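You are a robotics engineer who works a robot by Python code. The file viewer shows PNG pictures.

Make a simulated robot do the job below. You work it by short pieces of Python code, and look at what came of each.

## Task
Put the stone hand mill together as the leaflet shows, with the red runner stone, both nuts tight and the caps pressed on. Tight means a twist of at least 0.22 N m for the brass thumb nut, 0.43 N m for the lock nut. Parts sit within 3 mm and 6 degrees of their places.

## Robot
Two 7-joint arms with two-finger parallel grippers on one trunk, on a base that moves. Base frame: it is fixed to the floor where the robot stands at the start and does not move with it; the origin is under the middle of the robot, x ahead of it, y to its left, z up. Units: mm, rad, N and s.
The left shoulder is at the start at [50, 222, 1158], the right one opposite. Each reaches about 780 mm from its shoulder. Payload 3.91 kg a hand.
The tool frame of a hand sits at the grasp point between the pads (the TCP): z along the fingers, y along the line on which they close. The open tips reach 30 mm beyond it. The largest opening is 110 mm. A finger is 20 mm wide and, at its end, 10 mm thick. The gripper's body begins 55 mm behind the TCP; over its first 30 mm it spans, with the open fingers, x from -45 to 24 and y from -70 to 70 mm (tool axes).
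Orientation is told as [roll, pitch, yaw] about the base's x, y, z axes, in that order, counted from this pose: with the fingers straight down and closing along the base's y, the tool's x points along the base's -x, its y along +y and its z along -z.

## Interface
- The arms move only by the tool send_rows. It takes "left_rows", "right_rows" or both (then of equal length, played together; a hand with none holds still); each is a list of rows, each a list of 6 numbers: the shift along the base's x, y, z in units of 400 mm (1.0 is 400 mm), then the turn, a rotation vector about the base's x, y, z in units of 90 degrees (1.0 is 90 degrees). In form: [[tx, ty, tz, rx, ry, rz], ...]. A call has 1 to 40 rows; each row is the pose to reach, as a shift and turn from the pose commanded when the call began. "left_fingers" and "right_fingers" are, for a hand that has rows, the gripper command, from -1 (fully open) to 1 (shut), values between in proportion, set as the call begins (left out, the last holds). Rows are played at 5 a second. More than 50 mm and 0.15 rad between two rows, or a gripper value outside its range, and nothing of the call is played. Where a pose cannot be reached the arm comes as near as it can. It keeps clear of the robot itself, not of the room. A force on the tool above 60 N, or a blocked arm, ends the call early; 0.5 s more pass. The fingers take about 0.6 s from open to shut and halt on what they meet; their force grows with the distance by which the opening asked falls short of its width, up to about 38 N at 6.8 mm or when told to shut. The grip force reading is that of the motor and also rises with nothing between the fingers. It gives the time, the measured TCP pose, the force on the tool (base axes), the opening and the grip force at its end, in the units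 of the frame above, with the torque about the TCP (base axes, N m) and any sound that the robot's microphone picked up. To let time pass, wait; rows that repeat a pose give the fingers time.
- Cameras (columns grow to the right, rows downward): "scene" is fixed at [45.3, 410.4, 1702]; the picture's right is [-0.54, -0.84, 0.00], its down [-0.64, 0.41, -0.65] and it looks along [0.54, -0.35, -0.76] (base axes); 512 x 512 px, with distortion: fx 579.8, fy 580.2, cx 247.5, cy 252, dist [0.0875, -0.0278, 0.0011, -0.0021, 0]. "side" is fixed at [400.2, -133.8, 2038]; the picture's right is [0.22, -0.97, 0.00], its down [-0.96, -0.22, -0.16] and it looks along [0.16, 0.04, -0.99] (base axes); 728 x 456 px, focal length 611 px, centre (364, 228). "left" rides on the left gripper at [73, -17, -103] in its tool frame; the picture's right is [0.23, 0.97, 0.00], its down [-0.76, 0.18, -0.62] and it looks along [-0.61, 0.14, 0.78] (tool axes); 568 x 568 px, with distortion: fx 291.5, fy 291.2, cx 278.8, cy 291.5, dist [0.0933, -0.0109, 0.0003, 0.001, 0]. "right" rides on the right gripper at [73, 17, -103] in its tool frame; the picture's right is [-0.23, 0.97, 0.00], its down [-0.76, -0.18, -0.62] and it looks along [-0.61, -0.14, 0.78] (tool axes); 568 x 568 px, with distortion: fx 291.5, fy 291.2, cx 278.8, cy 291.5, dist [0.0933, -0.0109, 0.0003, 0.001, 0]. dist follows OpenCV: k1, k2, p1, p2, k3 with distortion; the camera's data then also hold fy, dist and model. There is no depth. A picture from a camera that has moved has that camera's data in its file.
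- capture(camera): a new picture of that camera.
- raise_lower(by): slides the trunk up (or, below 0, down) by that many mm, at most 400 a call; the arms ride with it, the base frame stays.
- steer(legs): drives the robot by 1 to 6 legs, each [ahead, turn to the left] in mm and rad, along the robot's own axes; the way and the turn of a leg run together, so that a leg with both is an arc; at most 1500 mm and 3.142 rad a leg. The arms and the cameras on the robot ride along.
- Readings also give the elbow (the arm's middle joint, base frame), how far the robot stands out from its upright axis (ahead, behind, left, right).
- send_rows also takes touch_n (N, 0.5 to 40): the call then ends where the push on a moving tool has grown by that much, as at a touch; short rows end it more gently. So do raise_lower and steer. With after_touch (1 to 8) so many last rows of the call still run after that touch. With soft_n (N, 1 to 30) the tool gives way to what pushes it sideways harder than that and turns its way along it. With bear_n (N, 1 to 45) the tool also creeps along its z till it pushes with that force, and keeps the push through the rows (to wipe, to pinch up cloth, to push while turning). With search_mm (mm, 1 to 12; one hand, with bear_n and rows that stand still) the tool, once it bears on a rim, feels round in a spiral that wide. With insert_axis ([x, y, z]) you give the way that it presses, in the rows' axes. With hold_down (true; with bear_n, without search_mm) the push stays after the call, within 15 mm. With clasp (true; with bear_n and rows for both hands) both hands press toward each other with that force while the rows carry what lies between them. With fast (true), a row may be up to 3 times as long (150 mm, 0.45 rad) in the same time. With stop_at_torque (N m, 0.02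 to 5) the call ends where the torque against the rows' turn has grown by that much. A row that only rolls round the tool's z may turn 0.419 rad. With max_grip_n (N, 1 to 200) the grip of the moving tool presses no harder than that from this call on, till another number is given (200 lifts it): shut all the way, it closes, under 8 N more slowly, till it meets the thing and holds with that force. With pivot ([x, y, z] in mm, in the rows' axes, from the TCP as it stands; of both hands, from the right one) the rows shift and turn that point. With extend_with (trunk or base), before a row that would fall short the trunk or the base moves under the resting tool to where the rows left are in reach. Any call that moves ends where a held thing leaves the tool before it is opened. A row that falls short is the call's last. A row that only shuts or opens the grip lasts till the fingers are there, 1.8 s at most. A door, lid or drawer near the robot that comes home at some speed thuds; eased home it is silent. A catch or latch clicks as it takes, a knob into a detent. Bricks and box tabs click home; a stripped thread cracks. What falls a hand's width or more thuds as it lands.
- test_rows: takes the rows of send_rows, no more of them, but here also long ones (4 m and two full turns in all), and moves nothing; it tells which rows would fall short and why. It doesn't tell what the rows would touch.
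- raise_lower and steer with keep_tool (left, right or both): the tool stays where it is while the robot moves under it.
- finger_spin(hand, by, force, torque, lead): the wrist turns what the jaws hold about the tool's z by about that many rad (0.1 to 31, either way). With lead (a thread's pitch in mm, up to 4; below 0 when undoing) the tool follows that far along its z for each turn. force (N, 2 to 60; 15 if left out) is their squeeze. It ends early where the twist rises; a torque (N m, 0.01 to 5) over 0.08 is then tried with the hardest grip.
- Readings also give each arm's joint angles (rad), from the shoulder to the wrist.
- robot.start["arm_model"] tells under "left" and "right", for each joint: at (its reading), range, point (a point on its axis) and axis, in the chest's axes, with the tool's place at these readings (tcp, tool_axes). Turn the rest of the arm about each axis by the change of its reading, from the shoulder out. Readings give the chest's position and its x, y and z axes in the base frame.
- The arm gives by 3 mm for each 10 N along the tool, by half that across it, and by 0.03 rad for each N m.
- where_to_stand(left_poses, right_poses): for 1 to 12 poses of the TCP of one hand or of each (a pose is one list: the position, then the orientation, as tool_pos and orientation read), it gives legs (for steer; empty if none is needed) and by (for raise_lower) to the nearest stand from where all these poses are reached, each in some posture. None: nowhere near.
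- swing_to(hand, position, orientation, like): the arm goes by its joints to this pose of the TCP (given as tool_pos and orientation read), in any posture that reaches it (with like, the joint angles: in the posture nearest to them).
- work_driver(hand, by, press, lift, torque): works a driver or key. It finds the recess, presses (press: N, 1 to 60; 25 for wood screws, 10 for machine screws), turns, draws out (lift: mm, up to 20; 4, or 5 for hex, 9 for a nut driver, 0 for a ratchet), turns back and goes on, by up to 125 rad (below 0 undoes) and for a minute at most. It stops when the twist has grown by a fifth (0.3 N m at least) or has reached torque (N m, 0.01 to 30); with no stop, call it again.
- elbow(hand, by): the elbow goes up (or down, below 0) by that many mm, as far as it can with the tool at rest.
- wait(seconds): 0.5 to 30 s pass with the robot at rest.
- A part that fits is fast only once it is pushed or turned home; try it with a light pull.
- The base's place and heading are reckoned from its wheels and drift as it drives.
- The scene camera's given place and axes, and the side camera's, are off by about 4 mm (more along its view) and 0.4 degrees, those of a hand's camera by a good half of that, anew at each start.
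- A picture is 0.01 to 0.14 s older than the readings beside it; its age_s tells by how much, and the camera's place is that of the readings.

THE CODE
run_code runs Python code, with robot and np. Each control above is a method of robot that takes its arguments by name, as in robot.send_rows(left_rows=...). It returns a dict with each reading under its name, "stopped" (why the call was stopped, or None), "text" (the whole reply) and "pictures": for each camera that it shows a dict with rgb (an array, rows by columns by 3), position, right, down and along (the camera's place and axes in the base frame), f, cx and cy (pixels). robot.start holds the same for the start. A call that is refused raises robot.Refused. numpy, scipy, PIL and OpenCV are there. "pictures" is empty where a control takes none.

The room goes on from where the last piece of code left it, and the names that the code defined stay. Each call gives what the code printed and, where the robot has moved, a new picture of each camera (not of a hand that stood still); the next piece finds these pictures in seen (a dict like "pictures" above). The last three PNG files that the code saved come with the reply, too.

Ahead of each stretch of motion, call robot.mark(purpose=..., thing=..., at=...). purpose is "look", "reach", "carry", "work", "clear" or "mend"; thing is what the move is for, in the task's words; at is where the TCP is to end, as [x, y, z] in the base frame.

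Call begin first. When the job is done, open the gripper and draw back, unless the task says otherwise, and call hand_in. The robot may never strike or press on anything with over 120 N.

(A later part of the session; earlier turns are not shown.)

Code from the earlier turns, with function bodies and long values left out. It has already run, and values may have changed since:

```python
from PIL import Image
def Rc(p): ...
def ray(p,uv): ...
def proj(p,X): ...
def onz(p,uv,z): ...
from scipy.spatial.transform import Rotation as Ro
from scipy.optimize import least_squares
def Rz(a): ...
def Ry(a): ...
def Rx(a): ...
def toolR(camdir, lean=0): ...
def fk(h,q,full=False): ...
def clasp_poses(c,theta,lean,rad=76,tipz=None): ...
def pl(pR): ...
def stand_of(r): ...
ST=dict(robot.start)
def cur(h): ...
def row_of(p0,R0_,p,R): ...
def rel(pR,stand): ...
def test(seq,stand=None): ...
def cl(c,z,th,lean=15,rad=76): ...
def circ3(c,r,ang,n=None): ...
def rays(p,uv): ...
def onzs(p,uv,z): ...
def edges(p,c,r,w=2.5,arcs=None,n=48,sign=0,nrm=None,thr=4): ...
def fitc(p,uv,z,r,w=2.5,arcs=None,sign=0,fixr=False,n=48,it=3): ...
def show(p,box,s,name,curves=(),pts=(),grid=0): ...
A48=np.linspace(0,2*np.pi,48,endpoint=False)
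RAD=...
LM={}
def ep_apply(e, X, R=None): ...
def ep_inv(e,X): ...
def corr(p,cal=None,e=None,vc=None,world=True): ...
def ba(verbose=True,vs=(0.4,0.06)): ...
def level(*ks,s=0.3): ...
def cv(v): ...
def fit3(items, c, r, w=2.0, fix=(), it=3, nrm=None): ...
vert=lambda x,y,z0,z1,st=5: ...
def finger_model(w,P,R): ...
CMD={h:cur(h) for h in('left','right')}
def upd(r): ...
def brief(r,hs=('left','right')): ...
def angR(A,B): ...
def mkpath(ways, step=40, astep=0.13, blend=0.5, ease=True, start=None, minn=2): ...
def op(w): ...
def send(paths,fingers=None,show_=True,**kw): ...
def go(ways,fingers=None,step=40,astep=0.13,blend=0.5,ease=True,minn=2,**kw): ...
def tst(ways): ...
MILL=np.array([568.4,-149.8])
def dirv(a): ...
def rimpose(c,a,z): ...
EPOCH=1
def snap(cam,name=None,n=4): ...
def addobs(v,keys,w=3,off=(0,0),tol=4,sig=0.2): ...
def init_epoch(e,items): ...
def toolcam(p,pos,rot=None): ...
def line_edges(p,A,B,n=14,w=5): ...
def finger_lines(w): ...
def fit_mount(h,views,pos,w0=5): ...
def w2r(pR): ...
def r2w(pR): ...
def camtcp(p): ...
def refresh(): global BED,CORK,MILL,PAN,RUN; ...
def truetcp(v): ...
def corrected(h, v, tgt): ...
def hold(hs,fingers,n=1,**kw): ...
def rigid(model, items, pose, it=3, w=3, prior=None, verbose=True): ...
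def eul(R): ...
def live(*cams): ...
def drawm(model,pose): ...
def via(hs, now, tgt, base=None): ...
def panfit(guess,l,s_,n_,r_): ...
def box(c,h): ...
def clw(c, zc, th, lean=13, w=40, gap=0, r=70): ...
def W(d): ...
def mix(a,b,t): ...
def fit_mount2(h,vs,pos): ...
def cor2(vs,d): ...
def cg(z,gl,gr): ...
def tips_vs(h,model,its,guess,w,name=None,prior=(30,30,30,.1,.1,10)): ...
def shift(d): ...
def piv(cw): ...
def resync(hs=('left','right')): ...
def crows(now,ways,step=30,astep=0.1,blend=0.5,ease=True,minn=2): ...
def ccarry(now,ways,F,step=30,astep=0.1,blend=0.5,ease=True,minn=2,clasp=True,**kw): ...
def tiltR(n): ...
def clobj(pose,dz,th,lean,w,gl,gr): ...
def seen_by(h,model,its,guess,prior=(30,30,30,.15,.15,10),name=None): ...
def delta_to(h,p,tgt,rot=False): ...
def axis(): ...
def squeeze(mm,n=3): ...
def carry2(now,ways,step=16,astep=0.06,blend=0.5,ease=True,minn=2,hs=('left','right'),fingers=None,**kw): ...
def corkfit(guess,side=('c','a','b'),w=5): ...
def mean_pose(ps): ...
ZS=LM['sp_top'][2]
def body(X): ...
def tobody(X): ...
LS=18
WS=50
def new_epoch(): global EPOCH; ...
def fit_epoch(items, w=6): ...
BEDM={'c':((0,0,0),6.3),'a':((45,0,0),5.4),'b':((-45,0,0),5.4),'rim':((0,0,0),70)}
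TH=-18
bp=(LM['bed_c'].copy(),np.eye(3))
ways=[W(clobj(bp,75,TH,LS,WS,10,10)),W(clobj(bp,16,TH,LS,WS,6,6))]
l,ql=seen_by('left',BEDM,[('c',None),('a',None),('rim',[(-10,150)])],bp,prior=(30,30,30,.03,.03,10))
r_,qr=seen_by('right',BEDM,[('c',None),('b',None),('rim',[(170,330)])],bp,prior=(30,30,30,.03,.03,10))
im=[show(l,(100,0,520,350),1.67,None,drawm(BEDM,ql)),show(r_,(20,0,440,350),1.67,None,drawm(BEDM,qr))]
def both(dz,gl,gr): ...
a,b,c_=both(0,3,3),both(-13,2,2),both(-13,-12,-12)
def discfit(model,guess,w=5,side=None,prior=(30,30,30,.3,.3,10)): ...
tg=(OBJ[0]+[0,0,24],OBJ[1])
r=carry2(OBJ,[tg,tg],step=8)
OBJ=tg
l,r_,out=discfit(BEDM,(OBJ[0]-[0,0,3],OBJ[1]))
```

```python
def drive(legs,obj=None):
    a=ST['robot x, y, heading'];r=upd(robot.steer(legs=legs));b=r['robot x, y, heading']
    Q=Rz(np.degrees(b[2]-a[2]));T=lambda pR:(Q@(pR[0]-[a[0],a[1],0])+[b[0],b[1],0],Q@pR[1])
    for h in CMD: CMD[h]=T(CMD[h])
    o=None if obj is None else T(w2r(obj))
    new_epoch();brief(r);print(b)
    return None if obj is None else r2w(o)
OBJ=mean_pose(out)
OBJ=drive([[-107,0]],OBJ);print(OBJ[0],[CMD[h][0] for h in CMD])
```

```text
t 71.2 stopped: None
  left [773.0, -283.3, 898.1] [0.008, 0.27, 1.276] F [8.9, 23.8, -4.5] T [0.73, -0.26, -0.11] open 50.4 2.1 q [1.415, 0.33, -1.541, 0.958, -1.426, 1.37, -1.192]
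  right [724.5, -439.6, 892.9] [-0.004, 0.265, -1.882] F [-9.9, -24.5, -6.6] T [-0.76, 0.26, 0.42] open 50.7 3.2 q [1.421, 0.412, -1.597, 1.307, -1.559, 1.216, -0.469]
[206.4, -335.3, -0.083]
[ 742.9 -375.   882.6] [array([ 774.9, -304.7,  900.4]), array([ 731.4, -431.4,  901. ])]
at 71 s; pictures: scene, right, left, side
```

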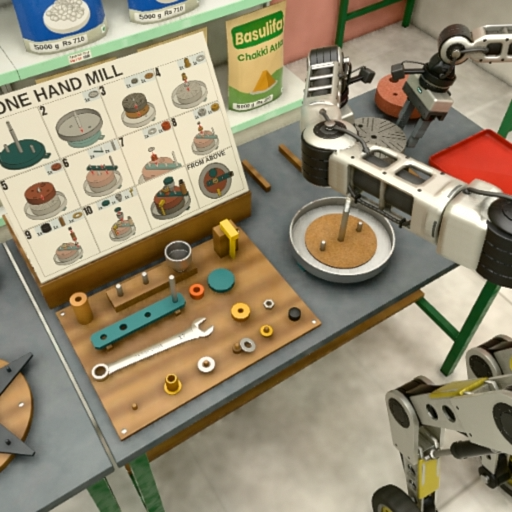

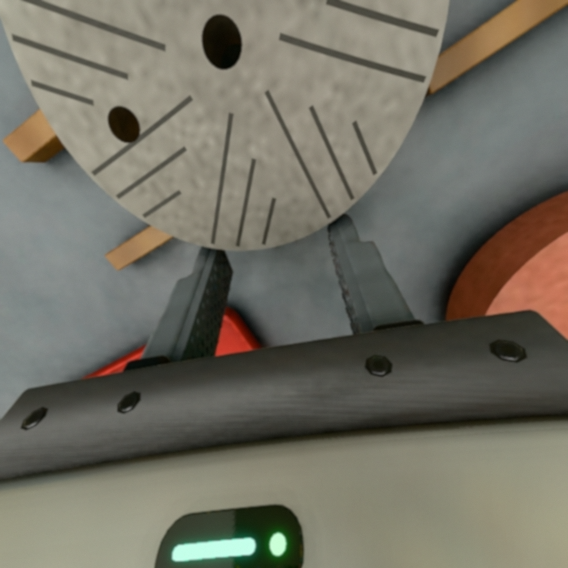

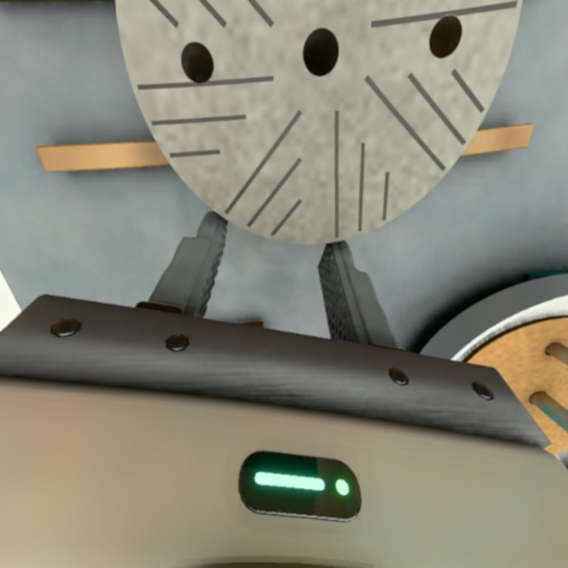

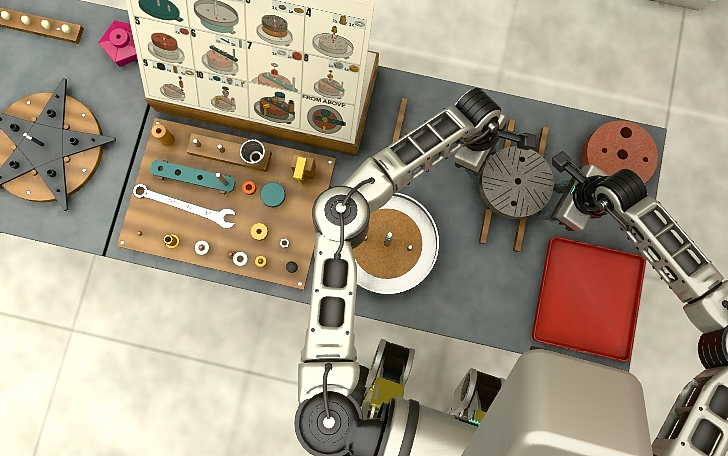

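```python
ways=[((738,-372,915),Rz(3)),((700,-360,975),Rz(18)),((660,-350,1006),Rz(34))]
print(tst([via(['left','right'],OBJ,w) for w in ways]))
r=carry2(OBJ,ways,step=16,astep=0.06);OBJ=(np.array(ways[-1][0],float),ways[-1][1])
```

```text
every row is in reach
t 74.1 stopped: None
  left [643.9, -259.2, 1016.3] [0.0, 0.293, 1.86] F [-7.6, 29.6, -6.2] T [0.92, 0.1, -0.07] open 51.0 2.0 q [1.62, 0.764, -1.489, 1.904, -1.485, 1.377, -0.054]
  right [689.1, -416.9, 1020.8] [-0.006, 0.239, -1.301] F [8.4, -29.3, -4.8] T [-0.9, -0.09, 0.19] open 51.1 5.6 q [1.613, 0.368, -1.468, 1.347, -1.361, 1.557, -0.934]
  left joints allow a turn about the tool's z of : [2.967, -2.967]
  right joints allow a turn about the tool's z of : [4.014, -2.094]
at 74 s; pictures: scene, right, left, side
```

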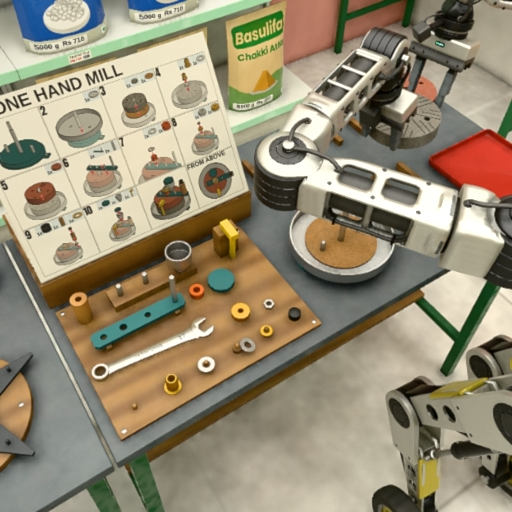

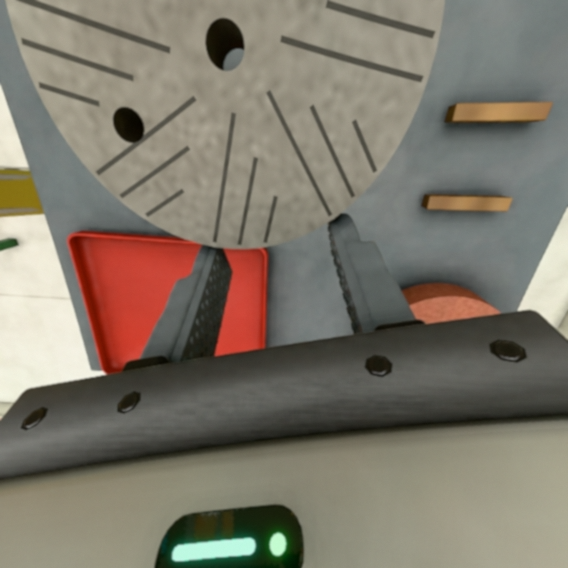

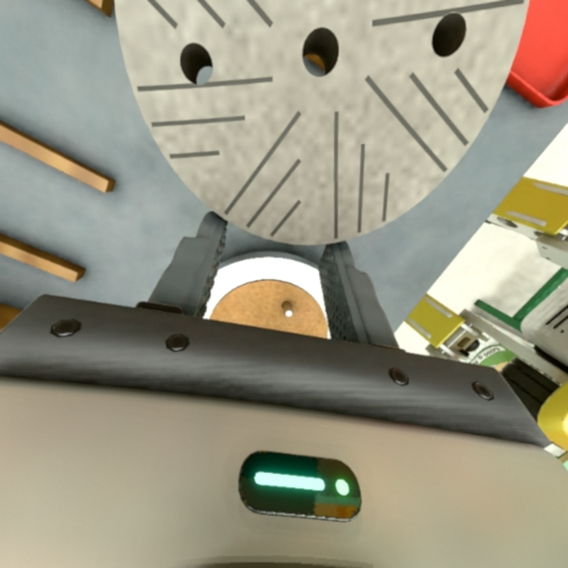

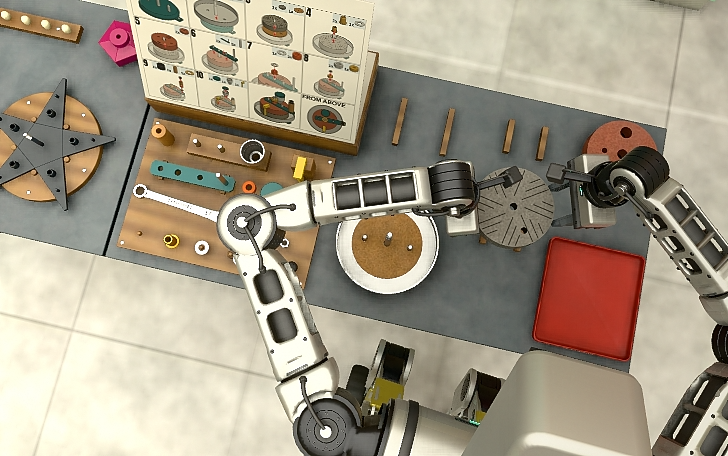

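```python
l,r_,out=discfit(BEDM,(OBJ[0]-[0,0,2],OBJ[1]),w=8)
OBJ=mean_pose(out)
assert OBJ[0][2]-30-70*np.hypot(*OBJ[1][:2,2])>ZS+6
OBJ=drive([[0,float(np.radians(24))]],OBJ);print(OBJ[0],eul(OBJ[1]))
```

```text
left:c 7 0.21 | left:a 5 0.25 | left:b 6 0.25 | left:rim 16 0.85
left [ 659.2 -350.3 1005.3] [-0.13, 0.1, 32.67] corner depth [-14.6, -14.5]
right:c 32 0.07 | right:b 7 0.52 | right:rim 47 0.09
right [ 657.  -346.  1003.6] [-1.35, 1.88, 39.21] corner depth [-11.7, -12.4]
t 76.0 stopped: None
  left [577.8, -89.5, 1015.3] [-0.003, 0.287, 2.271] F [-18.7, 22.1, -6.6] T [0.77, 0.49, -0.19] open 51.0 3.0 q [1.621, 0.763, -1.491, 1.906, -1.487, 1.381, -0.049]
  right [683.2, -215.7, 1021.2] [-0.005, 0.243, -0.89] F [19.1, -23.5, -4.1] T [-0.8, -0.43, 0.18] open 51.1 5.3 q [1.613, 0.37, -1.466, 1.349, -1.361, 1.557, -0.934]
[203.6, -333.7, 0.322]
[ 625.5 -161.5 1004.5] [-0.76, 0.97, 59.09]
at 76 s; pictures: scene, right, left, side
```

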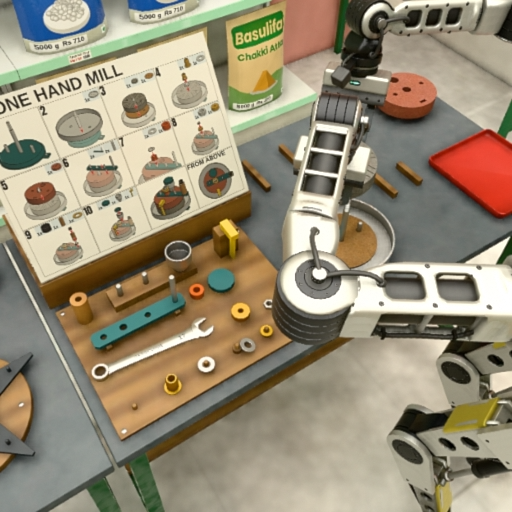

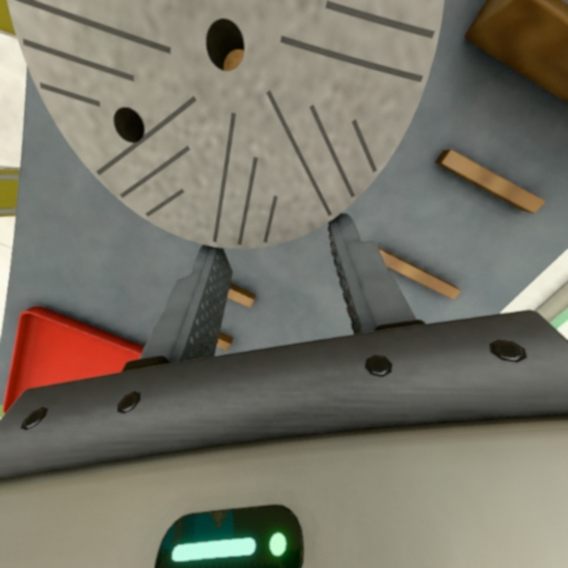

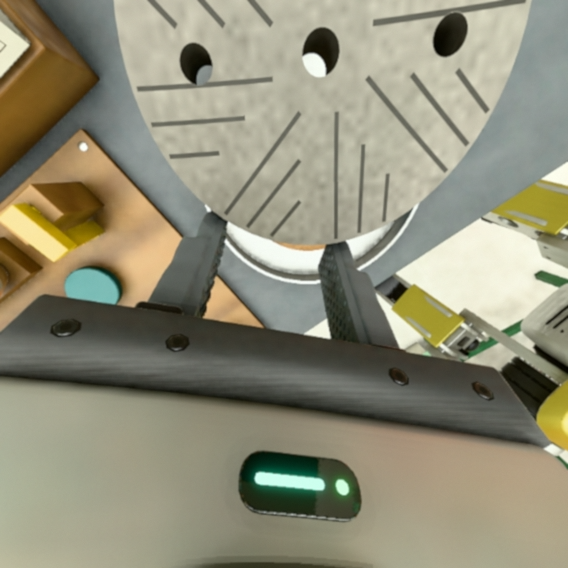

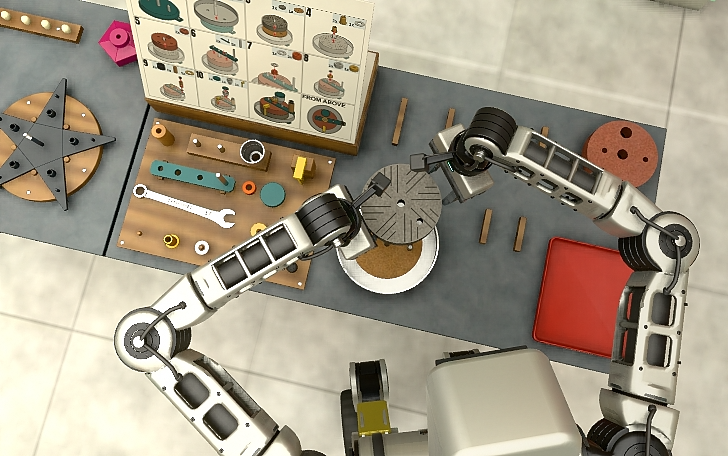

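```python
from scipy.ndimage import label,center_of_mass
def guess_from_px(p,uc,ua,z,sa_=1):
    c=onz(p,uc,z);a=onz(p,ua,z)-c;return c,Rz(np.degrees(np.arctan2(a[1],a[0]))+(0 if sa_>0 else 180))
INH={}
def discfit(model,w=4,guesses=None,prior=(30,30,30,3,3,10),names=None,verbose=True):
    ps={h:corr(snap(h,None if names is None else names[h])) for h in('left','right')}
    thL=np.degrees(np.arctan2(*(CMD['left'][0]-CMD['right'][0])[[1,0]]));out=[]
    for h,a in(('left',thL),('right',thL+180)):
        p=ps[h];C=Rc(p).T
        g_=guesses[h](p) if guesses else (p['position']+C@INH[h][0],C@INH[h][1])
        its=[(p,k,None,0) for k in model if k!='rim' and 22<proj(p,g_[0]+g_[1]@np.array(model[k][0],float))[1]]+[(p,'rim',[(a-70,a+70)],0)]
        q=rigid(model,its,g_,w=w,it=4,prior=list(prior),verbose=verbose);out.append(q);INH[h]=(C.T@(q[0]-p['position']),C.T@q[1])
        P_,R_=truetcp(p);c=[q[1].T@(P_+R_@np.array([10,sg*WS/2,30])-q[0]) for sg in(1,-1)]
        n=q[1][:,2];print(h,q[0],'yaw %.2f'%eul(q[1])[2],'tilt toward x,y (deg)',np.degrees(n[:2]).round(2).tolist(),'corner depth',[round(float(x[2]),1) for x in c])
    return ps['left'],ps['right'],out
l,r_,out=discfit(BEDM,6,{'left':lambda p:guess_from_px(p,(321,52),(197,64),1003),'right':lambda p:guess_from_px(p,(225,44),(129,124),1003,-1)},names={'left':'left10','right':'right10'})
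s_,=live('side');m=mean_pose(out)
g_=(onz(s_,(401,203),m[0][2]),m[1])
q=rigid(BEDM,[(s_,'c',None,0),(s_,'b',None,0),(s_,'rim',[(150,300)],0),(s_,'rim',[(-10,20)],0)],g_,prior=[30,30,.03,.01,.01,10]);print('side',q[0],eul(q[1]))
init_epoch(EPOCH,[('left10','board_scr2',(84,147)),('left10','lid',(93,289))])
im=[show(l,(0,0,560,350),1.25,None,drawm(BEDM,out[0])),show(r_,(0,0,560,350),1.25,None,drawm(BEDM,out[1]))]
Image.fromarray(np.vstack([np.hstack(im),show(s_,(330,150,470,250),10,None,drawm(BEDM,q))[:700]])).save('a.png')
```

```text
left:c 32 0.10 | left:a 31 0.09 | left:b 32 0.04 | left:rim 44 0.16
left [ 620.4 -162.  1006.7] yaw 57.09 tilt toward x,y (deg) [-0.76, 2.52] corner depth [-12.2, -11.2]
right:c 32 0.07 | right:b 32 0.03 | right:rim 45 0.09
right [ 620.  -157.7 1005.1] yaw 57.07 tilt toward x,y (deg) [-0.29, 1.97] corner depth [-11.3, -11.9]
side:c 25 0.07 | side:b 32 0.32 | side:rim 49 0.21 | side:rim 7 0.15
side [ 619.5 -155.1 1005.9] [-1.66, 1.6, 54.63]
epoch [-13.7   0.5   0.3] 1.2180398962145773
at 76 s; pictures: a.png
```

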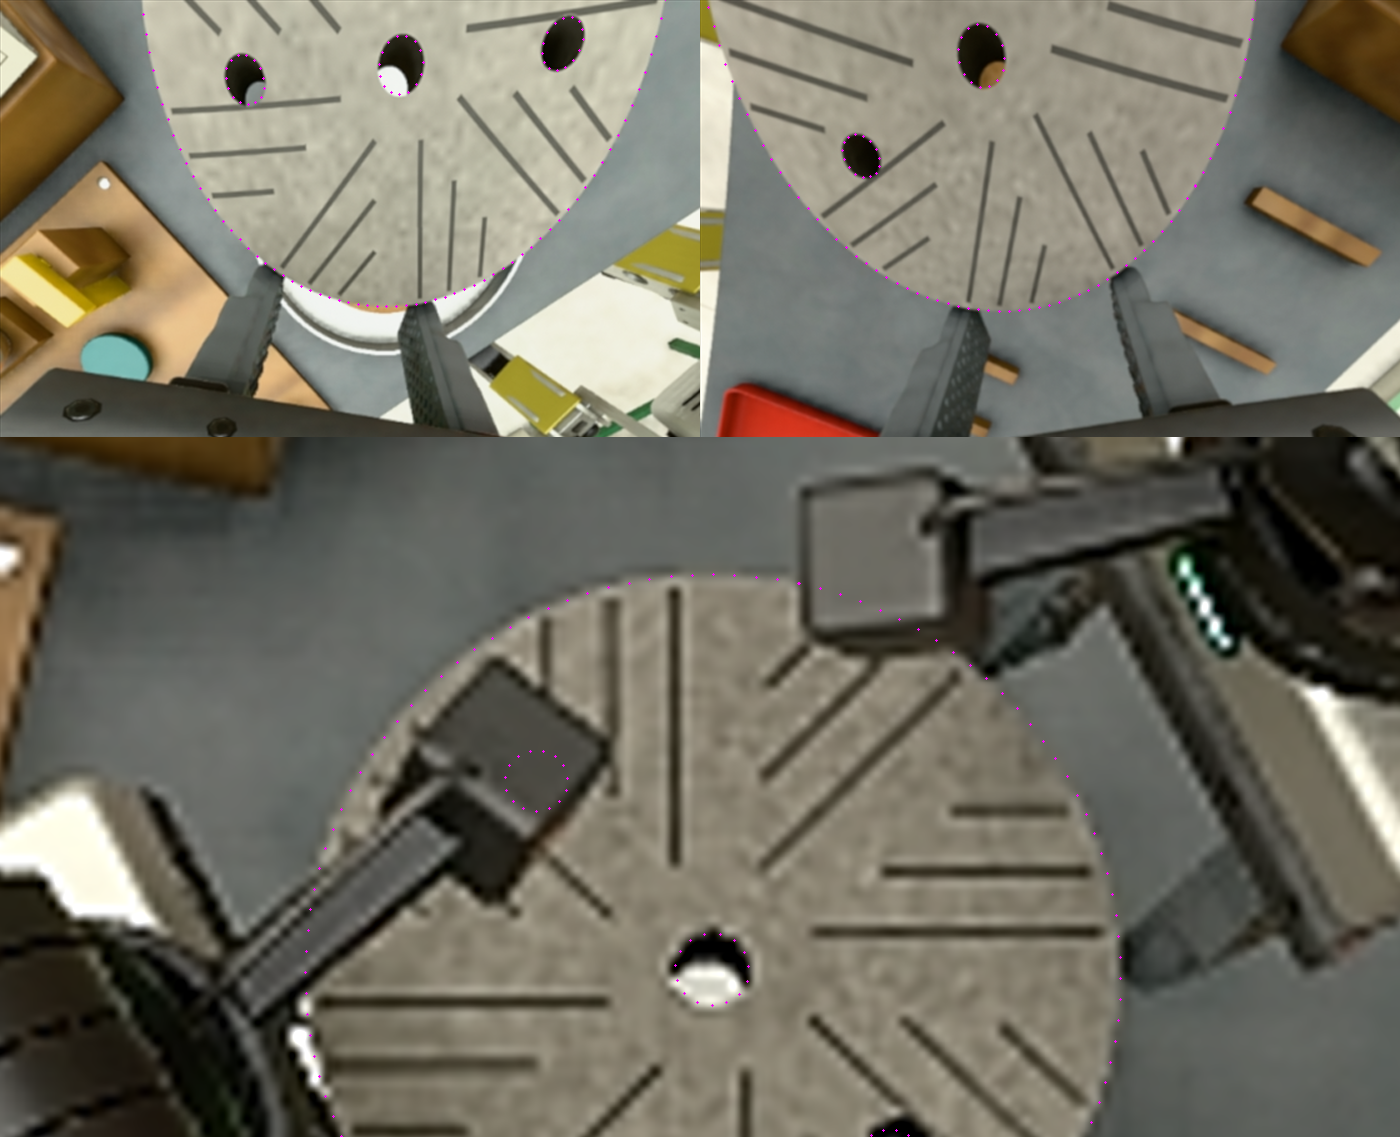

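```python
n=np.mean([o[1][:,2] for o in out],0)
OBJ=(q[0].copy(),tiltR(n)@Rz(57.4))
ways=[((*(MILL+[8,-1]),1005),Rz(85)),((*MILL,ZS+38),Rz(90))]
print(tst([via(['left','right'],OBJ,w) for w in ways+[((*MILL,872),Rz(90))]]))
r=carry2(OBJ,ways,step=14,astep=0.06);OBJ=(np.array(ways[-1][0],float),ways[-1][1])
l,r_,out=discfit(BEDM,6,names={'left':'left11','right':'right11'})
s_,n_=live('side','scene');m=mean_pose(out)
q=rigid(BEDM,[(s_,'rim',[(60,110),(230,300)],0),(s_,'a',None,0),(s_,'b',None,0)],m,w=4,prior=[30,30,.03,.01,.01,10]);print('side',q[0],eul(q[1]),MILL,LM['sp_top'])
im=[show(s_,(340,180,440,280),7,None,drawm(BEDM,q),pts=[LM['sp_top']]),show(n_,(295,125,395,225),7,None,drawm(BEDM,q),pts=[LM['sp_top']])]
Image.fromarray(np.hstack(im)).save('a.png')
```

```text
every row is in reach
t 78.9 stopped: None
  left [500.1, -117.2, 1007.9] [-0.019, 0.25, 2.818] F [-28.1, 7.0, -5.7] T [0.39, 0.81, -0.19] open 51.1 2.6 q [1.667, 0.789, -1.527, 2.286, -1.649, 1.461, 0.862]
  right [655.9, -169.6, 1011.1] [0.015, 0.28, -0.328] F [28.7, -6.1, -4.6] T [-0.34, -0.76, -0.25] open 51.1 5.4 q [1.578, 0.166, -1.447, 1.148, -1.337, 1.649, -1.477]
  left joints allow a turn about the tool's z of : [3.84, -2.094]
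  right joints allow a turn about the tool's z of : [4.887, -1.396]
left:c 31 0.06 | left:a 31 0.06 | left:b 32 0.03 | left:rim 46 0.08
left [ 564.7 -145.   995.1] yaw 89.25 tilt toward x,y (deg) [-1.09, 0.2] corner depth [-12.3, -11.5]
right:c 32 0.05 | right:b 32 0.06 | right:rim 41 0.09
right [ 563.1 -142.2  994.7] yaw 89.07 tilt toward x,y (deg) [-0.6, 0.06] corner depth [-10.9, -11.5]
side:rim 35 0.19 | side:a 31 0.38 | side:b 31 0.18
side [ 567.  -145.2  994.9] [-0.85, 0.11, 89.73] [ 568.5 -148.4] [ 568.7 -148.1  957.9]
at 79 s; pictures: scene, right, left, side, a.png
```

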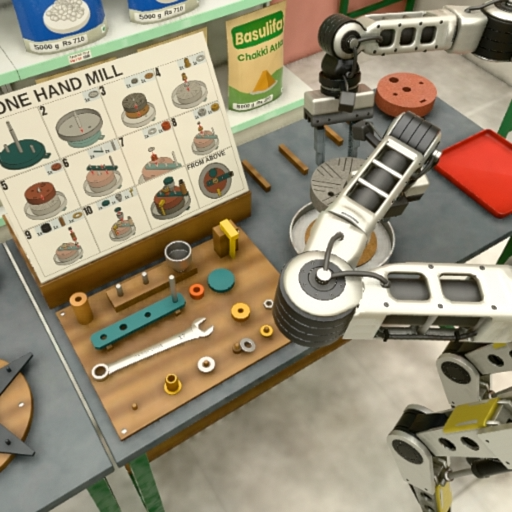

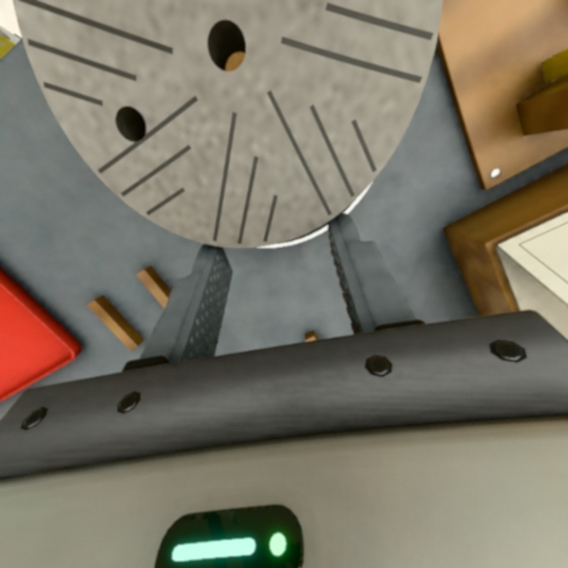

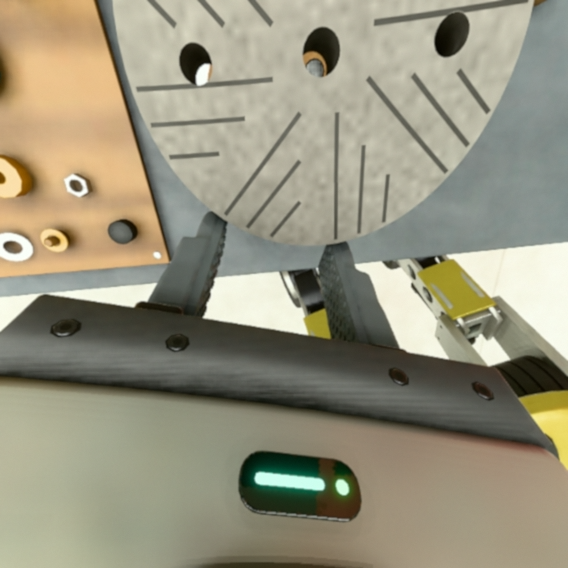

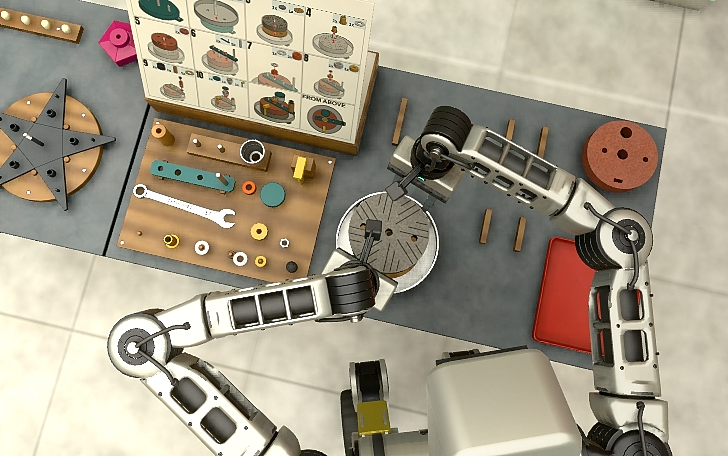

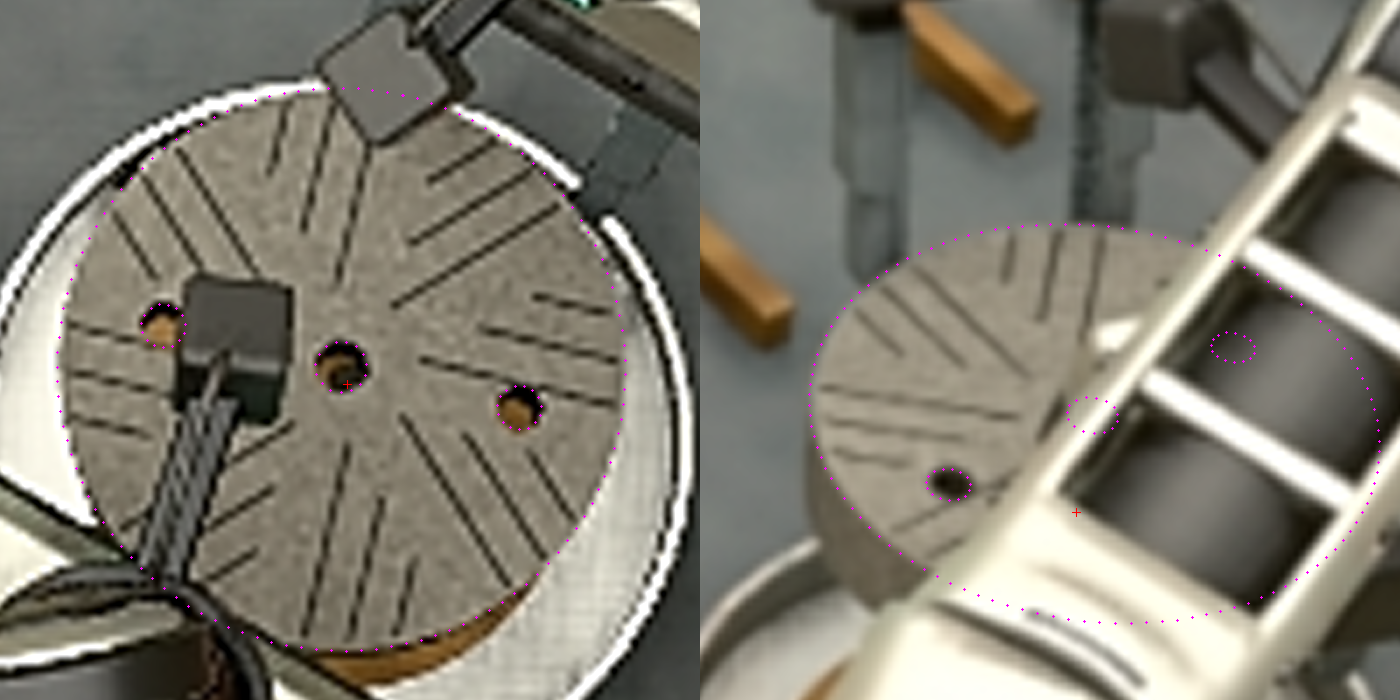

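```python
def pnp(p,keys,w=5,pri=(2,0.08),extra=()):
    # refine a hand picture's pose on landmarks; returns the refined picture
    q=p
    for it in range(2):
        L=[]
        for k in keys:
            u=proj(q,LM[k]);f=fitc(q,u,LM[k][2],RAD[k],w=w if it==0 else 2.2)
            if f and abs(f['r']-RAD[k])<1.3 and f['rms']<0.45: L.append((k,f['uv']))
        def mk(x):
            o=dict(p);o['position']=p['position']+x[:3];R=Ro.from_rotvec(np.radians(x[3:])).as_matrix()@Rc(p).T;o['right'],o['down'],o['along']=R.T;return o
        s=least_squares(lambda x:np.concatenate([(proj(mk(x),LM[k])-u)/0.15 for k,u in L]+[x[:3]/pri[0],x[3:5]/pri[1],x[5:]/0.3]),np.zeros(6),loss='soft_l1');q=mk(s.x)
    print('pnp',[k for k,u in L],s.x.round(2).tolist(),'res',np.abs(s.fun[:2*len(L)]).max().round(1)*0.15)
    return q
l2=pnp(l,['hexnut','brasswash','board_scr'])
ql=(l2['position']+Rc(l2).T@INH['left'][0],Rc(l2).T@INH['left'][1]);print('left',ql[0],eul(ql[1]))
q2=rigid(BEDM,[(s_,'rim',[(60,110),(230,300)],0),(s_,'b',None,0),(n_,'rim',[(-20,60)],0),(n_,'a',None,0)],q,w=2,prior=[30,30,30,.01,.01,10]);print('fixed',q2[0],eul(q2[1]))
u=ray(l2,(315.5,68));print('spindle seen through hole',onz(l2,(315.5,68),ZS))
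show(l2,(280,10,370,100),8,'a.png',drawm(BEDM,ql)+[circ3(LM['sp_top'],4.6,A48),circ3(ql[0]-30*ql[1][:,2],6.3,A48)])
```

```text
pnp ['hexnut', 'brasswash', 'board_scr'] [0.79, -0.49, 1.19, 0.01, -0.0, 0.01] res 0.06
left [ 565.5 -145.4  996.3] [-1.1, 0.17, 89.25]
side:rim 35 0.23 | side:b 31 0.18 | scene:rim 26 0.17 | scene:a 32 0.13
fixed [ 566.3 -145.3  995.9] [-0.85, 0.11, 90.33]
spindle seen through hole [ 569.1 -149.3  958.1]
at 79 s; pictures: a.png
```

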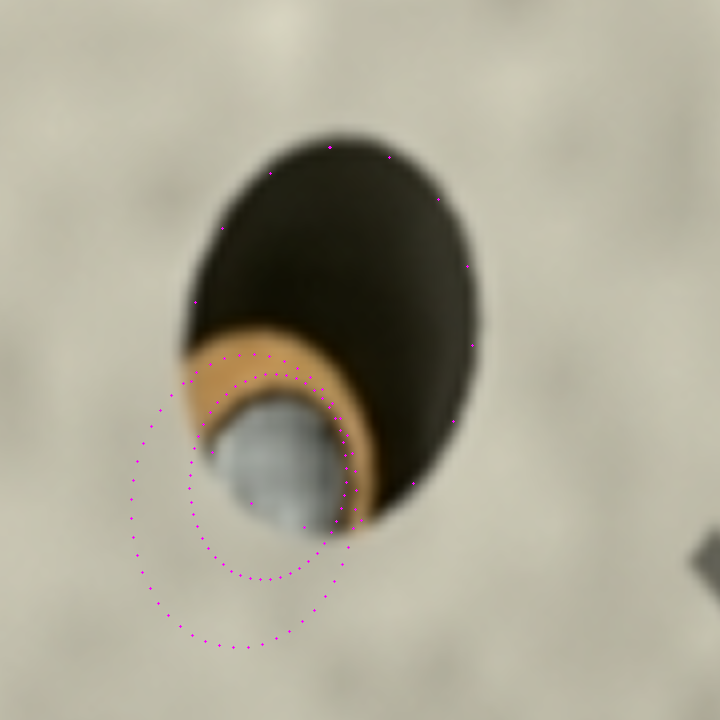

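```python
BEDM['c']=((0,0,0),6.8)
OBJ=(np.array([565.9,-145.3,995.8]),tiltR([-0.0145,0.002,1])@Rz(89.7))
SP=(LM['sp_top'][:2]+MILL)/2
ways=[((*SP,ZS+34),Rz(90)),((*SP,ZS+10),Rz(90)),((*MILL,902),Rz(90))]
r=carry2(OBJ,ways,step=6,touch_n=5,blend=0.3)
l,r_,out=discfit(BEDM,5)
```

```text
t 83.3 stopped: None
  left [502.0, -123.9, 915.8] [-0.015, 0.237, 2.829] F [-25.0, 5.8, -5.7] T [0.27, 0.7, -0.22] open 50.6 3.2 q [1.471, 0.759, -1.689, 2.257, -1.944, 1.335, 0.908]
  right [659.5, -173.0, 916.9] [0.017, 0.298, -0.318] F [24.1, -5.0, -5.4] T [-0.26, -0.71, -0.21] open 51.0 4.6 q [1.415, 0.169, -1.515, 1.119, -1.422, 1.508, -1.56]
  left joints allow a turn about the tool's z of : [4.189, -2.443]
  right joints allow a turn about the tool's z of : [4.712, -1.396]
left:c 25 0.20 | left:a 32 0.04 | left:b 32 0.03 | left:rim 42 0.12
left [ 567.  -147.3  902.5] yaw 89.66 tilt toward x,y (deg) [-0.43, 0.49] corner depth [-12.3, -11.2]
right:c 19 0.12 | right:b 32 0.06 | right:rim 44 0.09
right [ 566.9 -144.6  901. ] yaw 90.08 tilt toward x,y (deg) [-0.45, 0.31] corner depth [-11.0, -11.9]
at 83 s; pictures: scene, right, left, side
```

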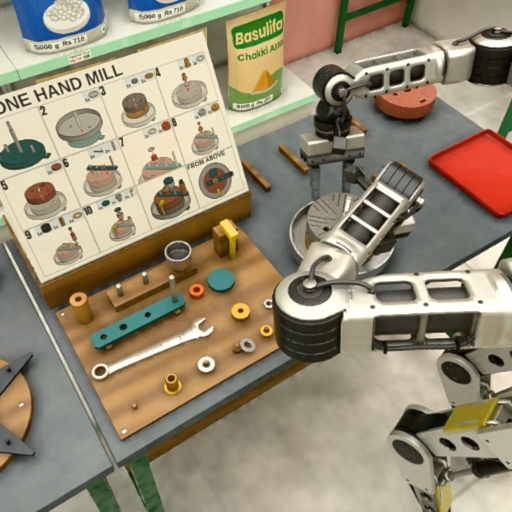

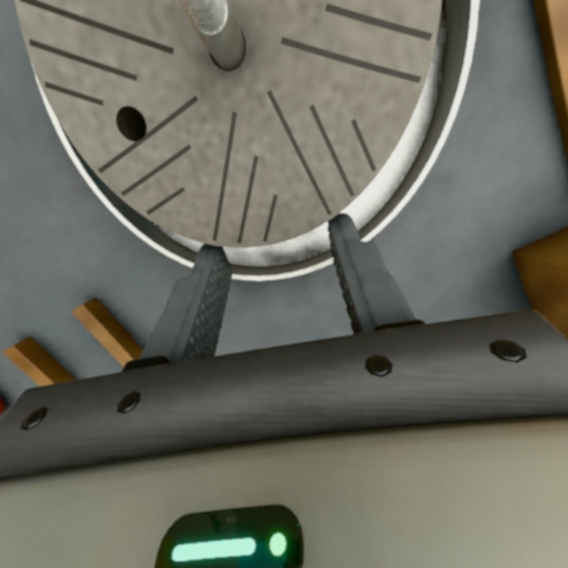

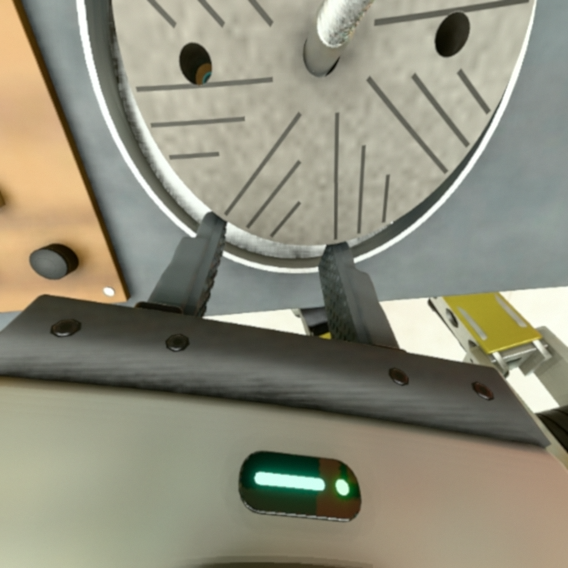

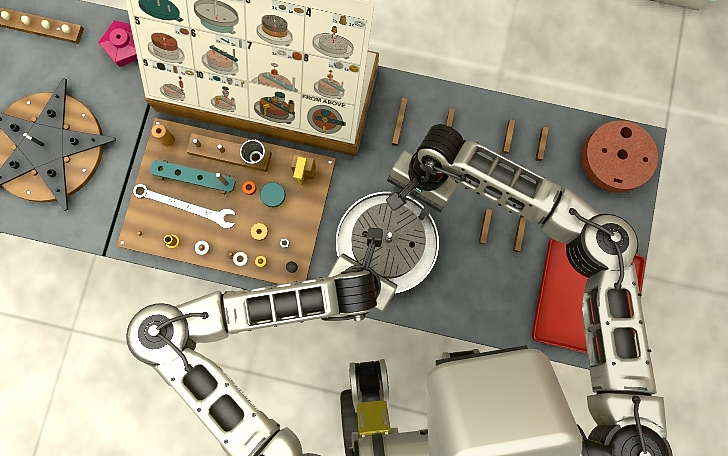

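```python
OBJ=(np.array([*MILL,902.]),tiltR([-0.007,0.006,1])@Rz(89.9))
ways=[((*MILL,897),Rz(90)),((*MILL,869),Rz(90))]
r=carry2(OBJ,ways,step=5,touch_n=5,blend=0.3)
l,r_,out=discfit(BEDM,5)
```

```text
t 85.6 stopped: stopped in row 9 (right hand): the force on the tool changed by as much as was asked; the commanded pose now lies on the row's line, as far along as the tool got
  left [501.7, -122.7, 887.7] [-0.016, 0.227, 2.829] F [-0.9, 0.7, 0.2] T [-0.02, -0.03, 0.05] open 49.9 0.1 q [1.419, 0.74, -1.744, 2.22, -2.019, 1.295, 0.915]
  right [658.9, -173.5, 887.4] [0.025, 0.296, -0.32] F [2.1, -0.5, 1.0] T [-0.02, -0.05, -0.05] open 49.9 0.6 q [1.365, 0.164, -1.539, 1.094, -1.45, 1.452, -1.59]
  left joints allow a turn about the tool's z of : [4.189, -2.618]
  right joints allow a turn about the tool's z of : [4.712, -1.396]
  stopped in row 9 (right hand) : the force on the tool changed by as much as was asked; the commanded pose now lies on the row's line, as far along as the tool got
left:c 19 0.29 | left:a 24 0.10 | left:b 32 0.10 | left:rim 46 0.11
left [ 566.7 -147.7  872.2] yaw 89.57 tilt toward x,y (deg) [-0.01, 0.14] corner depth [-10.8, -9.8]
right:c 20 0.05 | right:b 31 0.09 | right:rim 45 0.10
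right [ 567.8 -145.2  872.8] yaw 89.87 tilt toward x,y (deg) [-0.21, 0.08] corner depth [-10.5, -11.7]
at 86 s; pictures: scene, right, left, side
```

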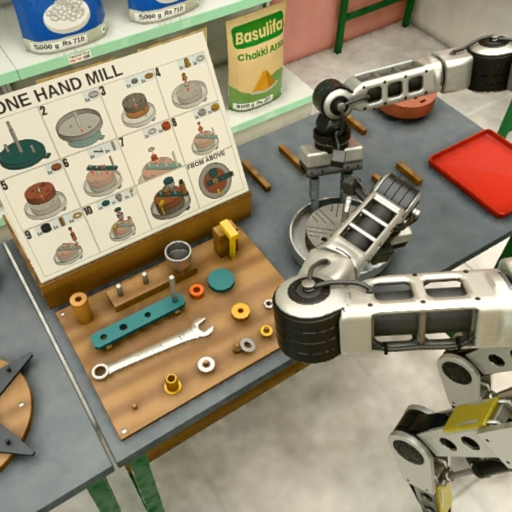

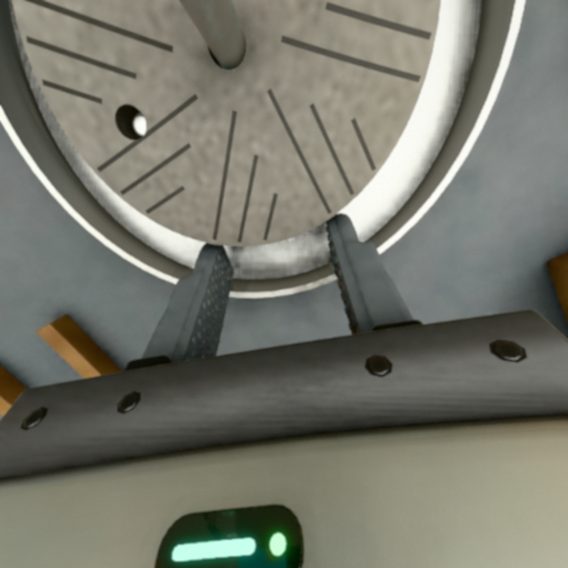

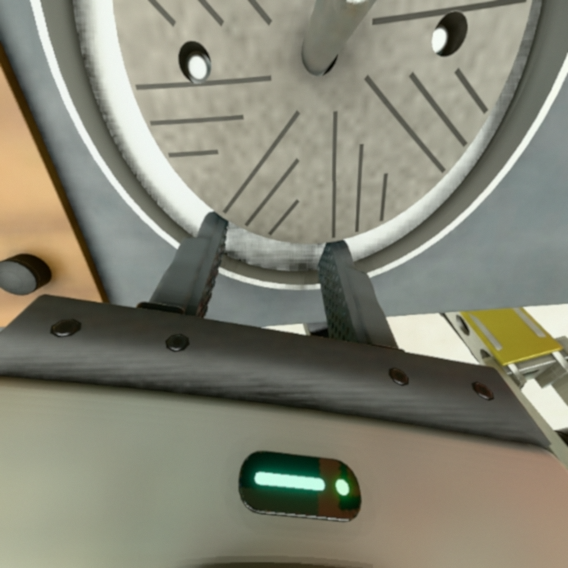

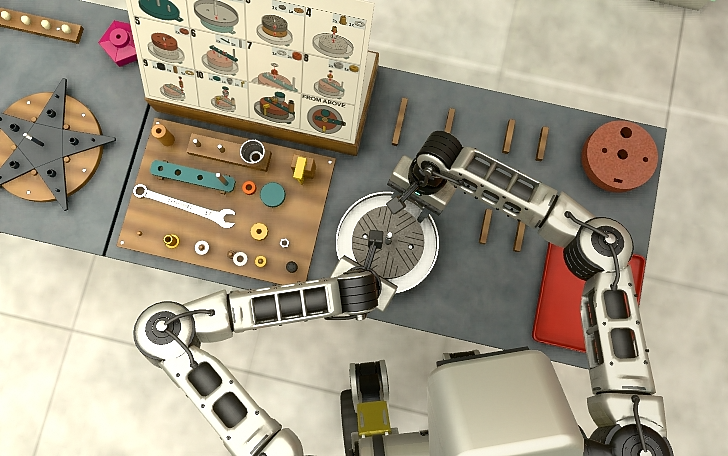

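```python
for h in('left','right'): CMD[h]=camtcp(snap(h))
u=axis();u[2]=0
def off(h,d,z): return (CMD[h][0]+(u if h=='left' else -u)*d+[0,0,z],CMD[h][1])
w1={h:off(h,2.2,2) for h in CMD};w2={h:off(h,8,30) for h in CMD}
robot.mark(purpose='clear',thing='bed stone',at=w2['left'][0].tolist())
r=go([w1,w2],step=14,blend=0.2,show_=False,ease=False)
WASH1=LM['wash1'].copy();print(WASH1)
def down(p,cd): return (np.array(p,float),toolR(cd))
hv=down(WASH1+[0,0,55],350)
ways=[W({'left':(np.array([470,-70,975.]),toolR(344,8)),'right':(np.array([680,-215,975.]),toolR(155,17))}),
      W({'left':down((470,90,975),348),'right':(np.array([705,-330,1005.]),toolR(138,18))}),
      W({'left':down(WASH1+[0,-15,95],350),'right':(np.array([715,-410,1010.]),toolR(123,18))}),
      W({'left':hv,'right':(np.array([715,-419,1010.]),toolR(121,18))})]
print(tst(ways))
robot.mark(purpose='reach',thing='steel washer',at=w2r(down(WASH1+[0,0,24],350))[0].tolist())
r=go(ways,{'left':op(42)},step=38)
```

```text
[479.8 206.2 839.2]
every row is in reach
t 89.7 stopped: None
  left [495.0, 207.7, 893.6] [-0.003, 0.004, 2.965] F [0.2, -0.3, -0.3] T [0.02, 0.02, -0.01] open 41.9 0.1 q [1.407, 1.194, -1.618, 1.522, -1.625, 1.361, -0.169]
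  right [725.7, -421.3, 1009.0] [0.0, 0.321, -1.031] F [0.5, -0.2, 0.6] T [-0.03, -0.03, -0.02] open 49.9 0.1 q [1.491, 0.963, -1.379, 1.576, -1.321, 1.571, -1.161]
  left joints allow a turn about the tool's z of : [2.793, -3.142]
  right joints allow a turn about the tool's z of : [4.189, -1.745]
at 90 s; pictures: scene, right, left, side
```

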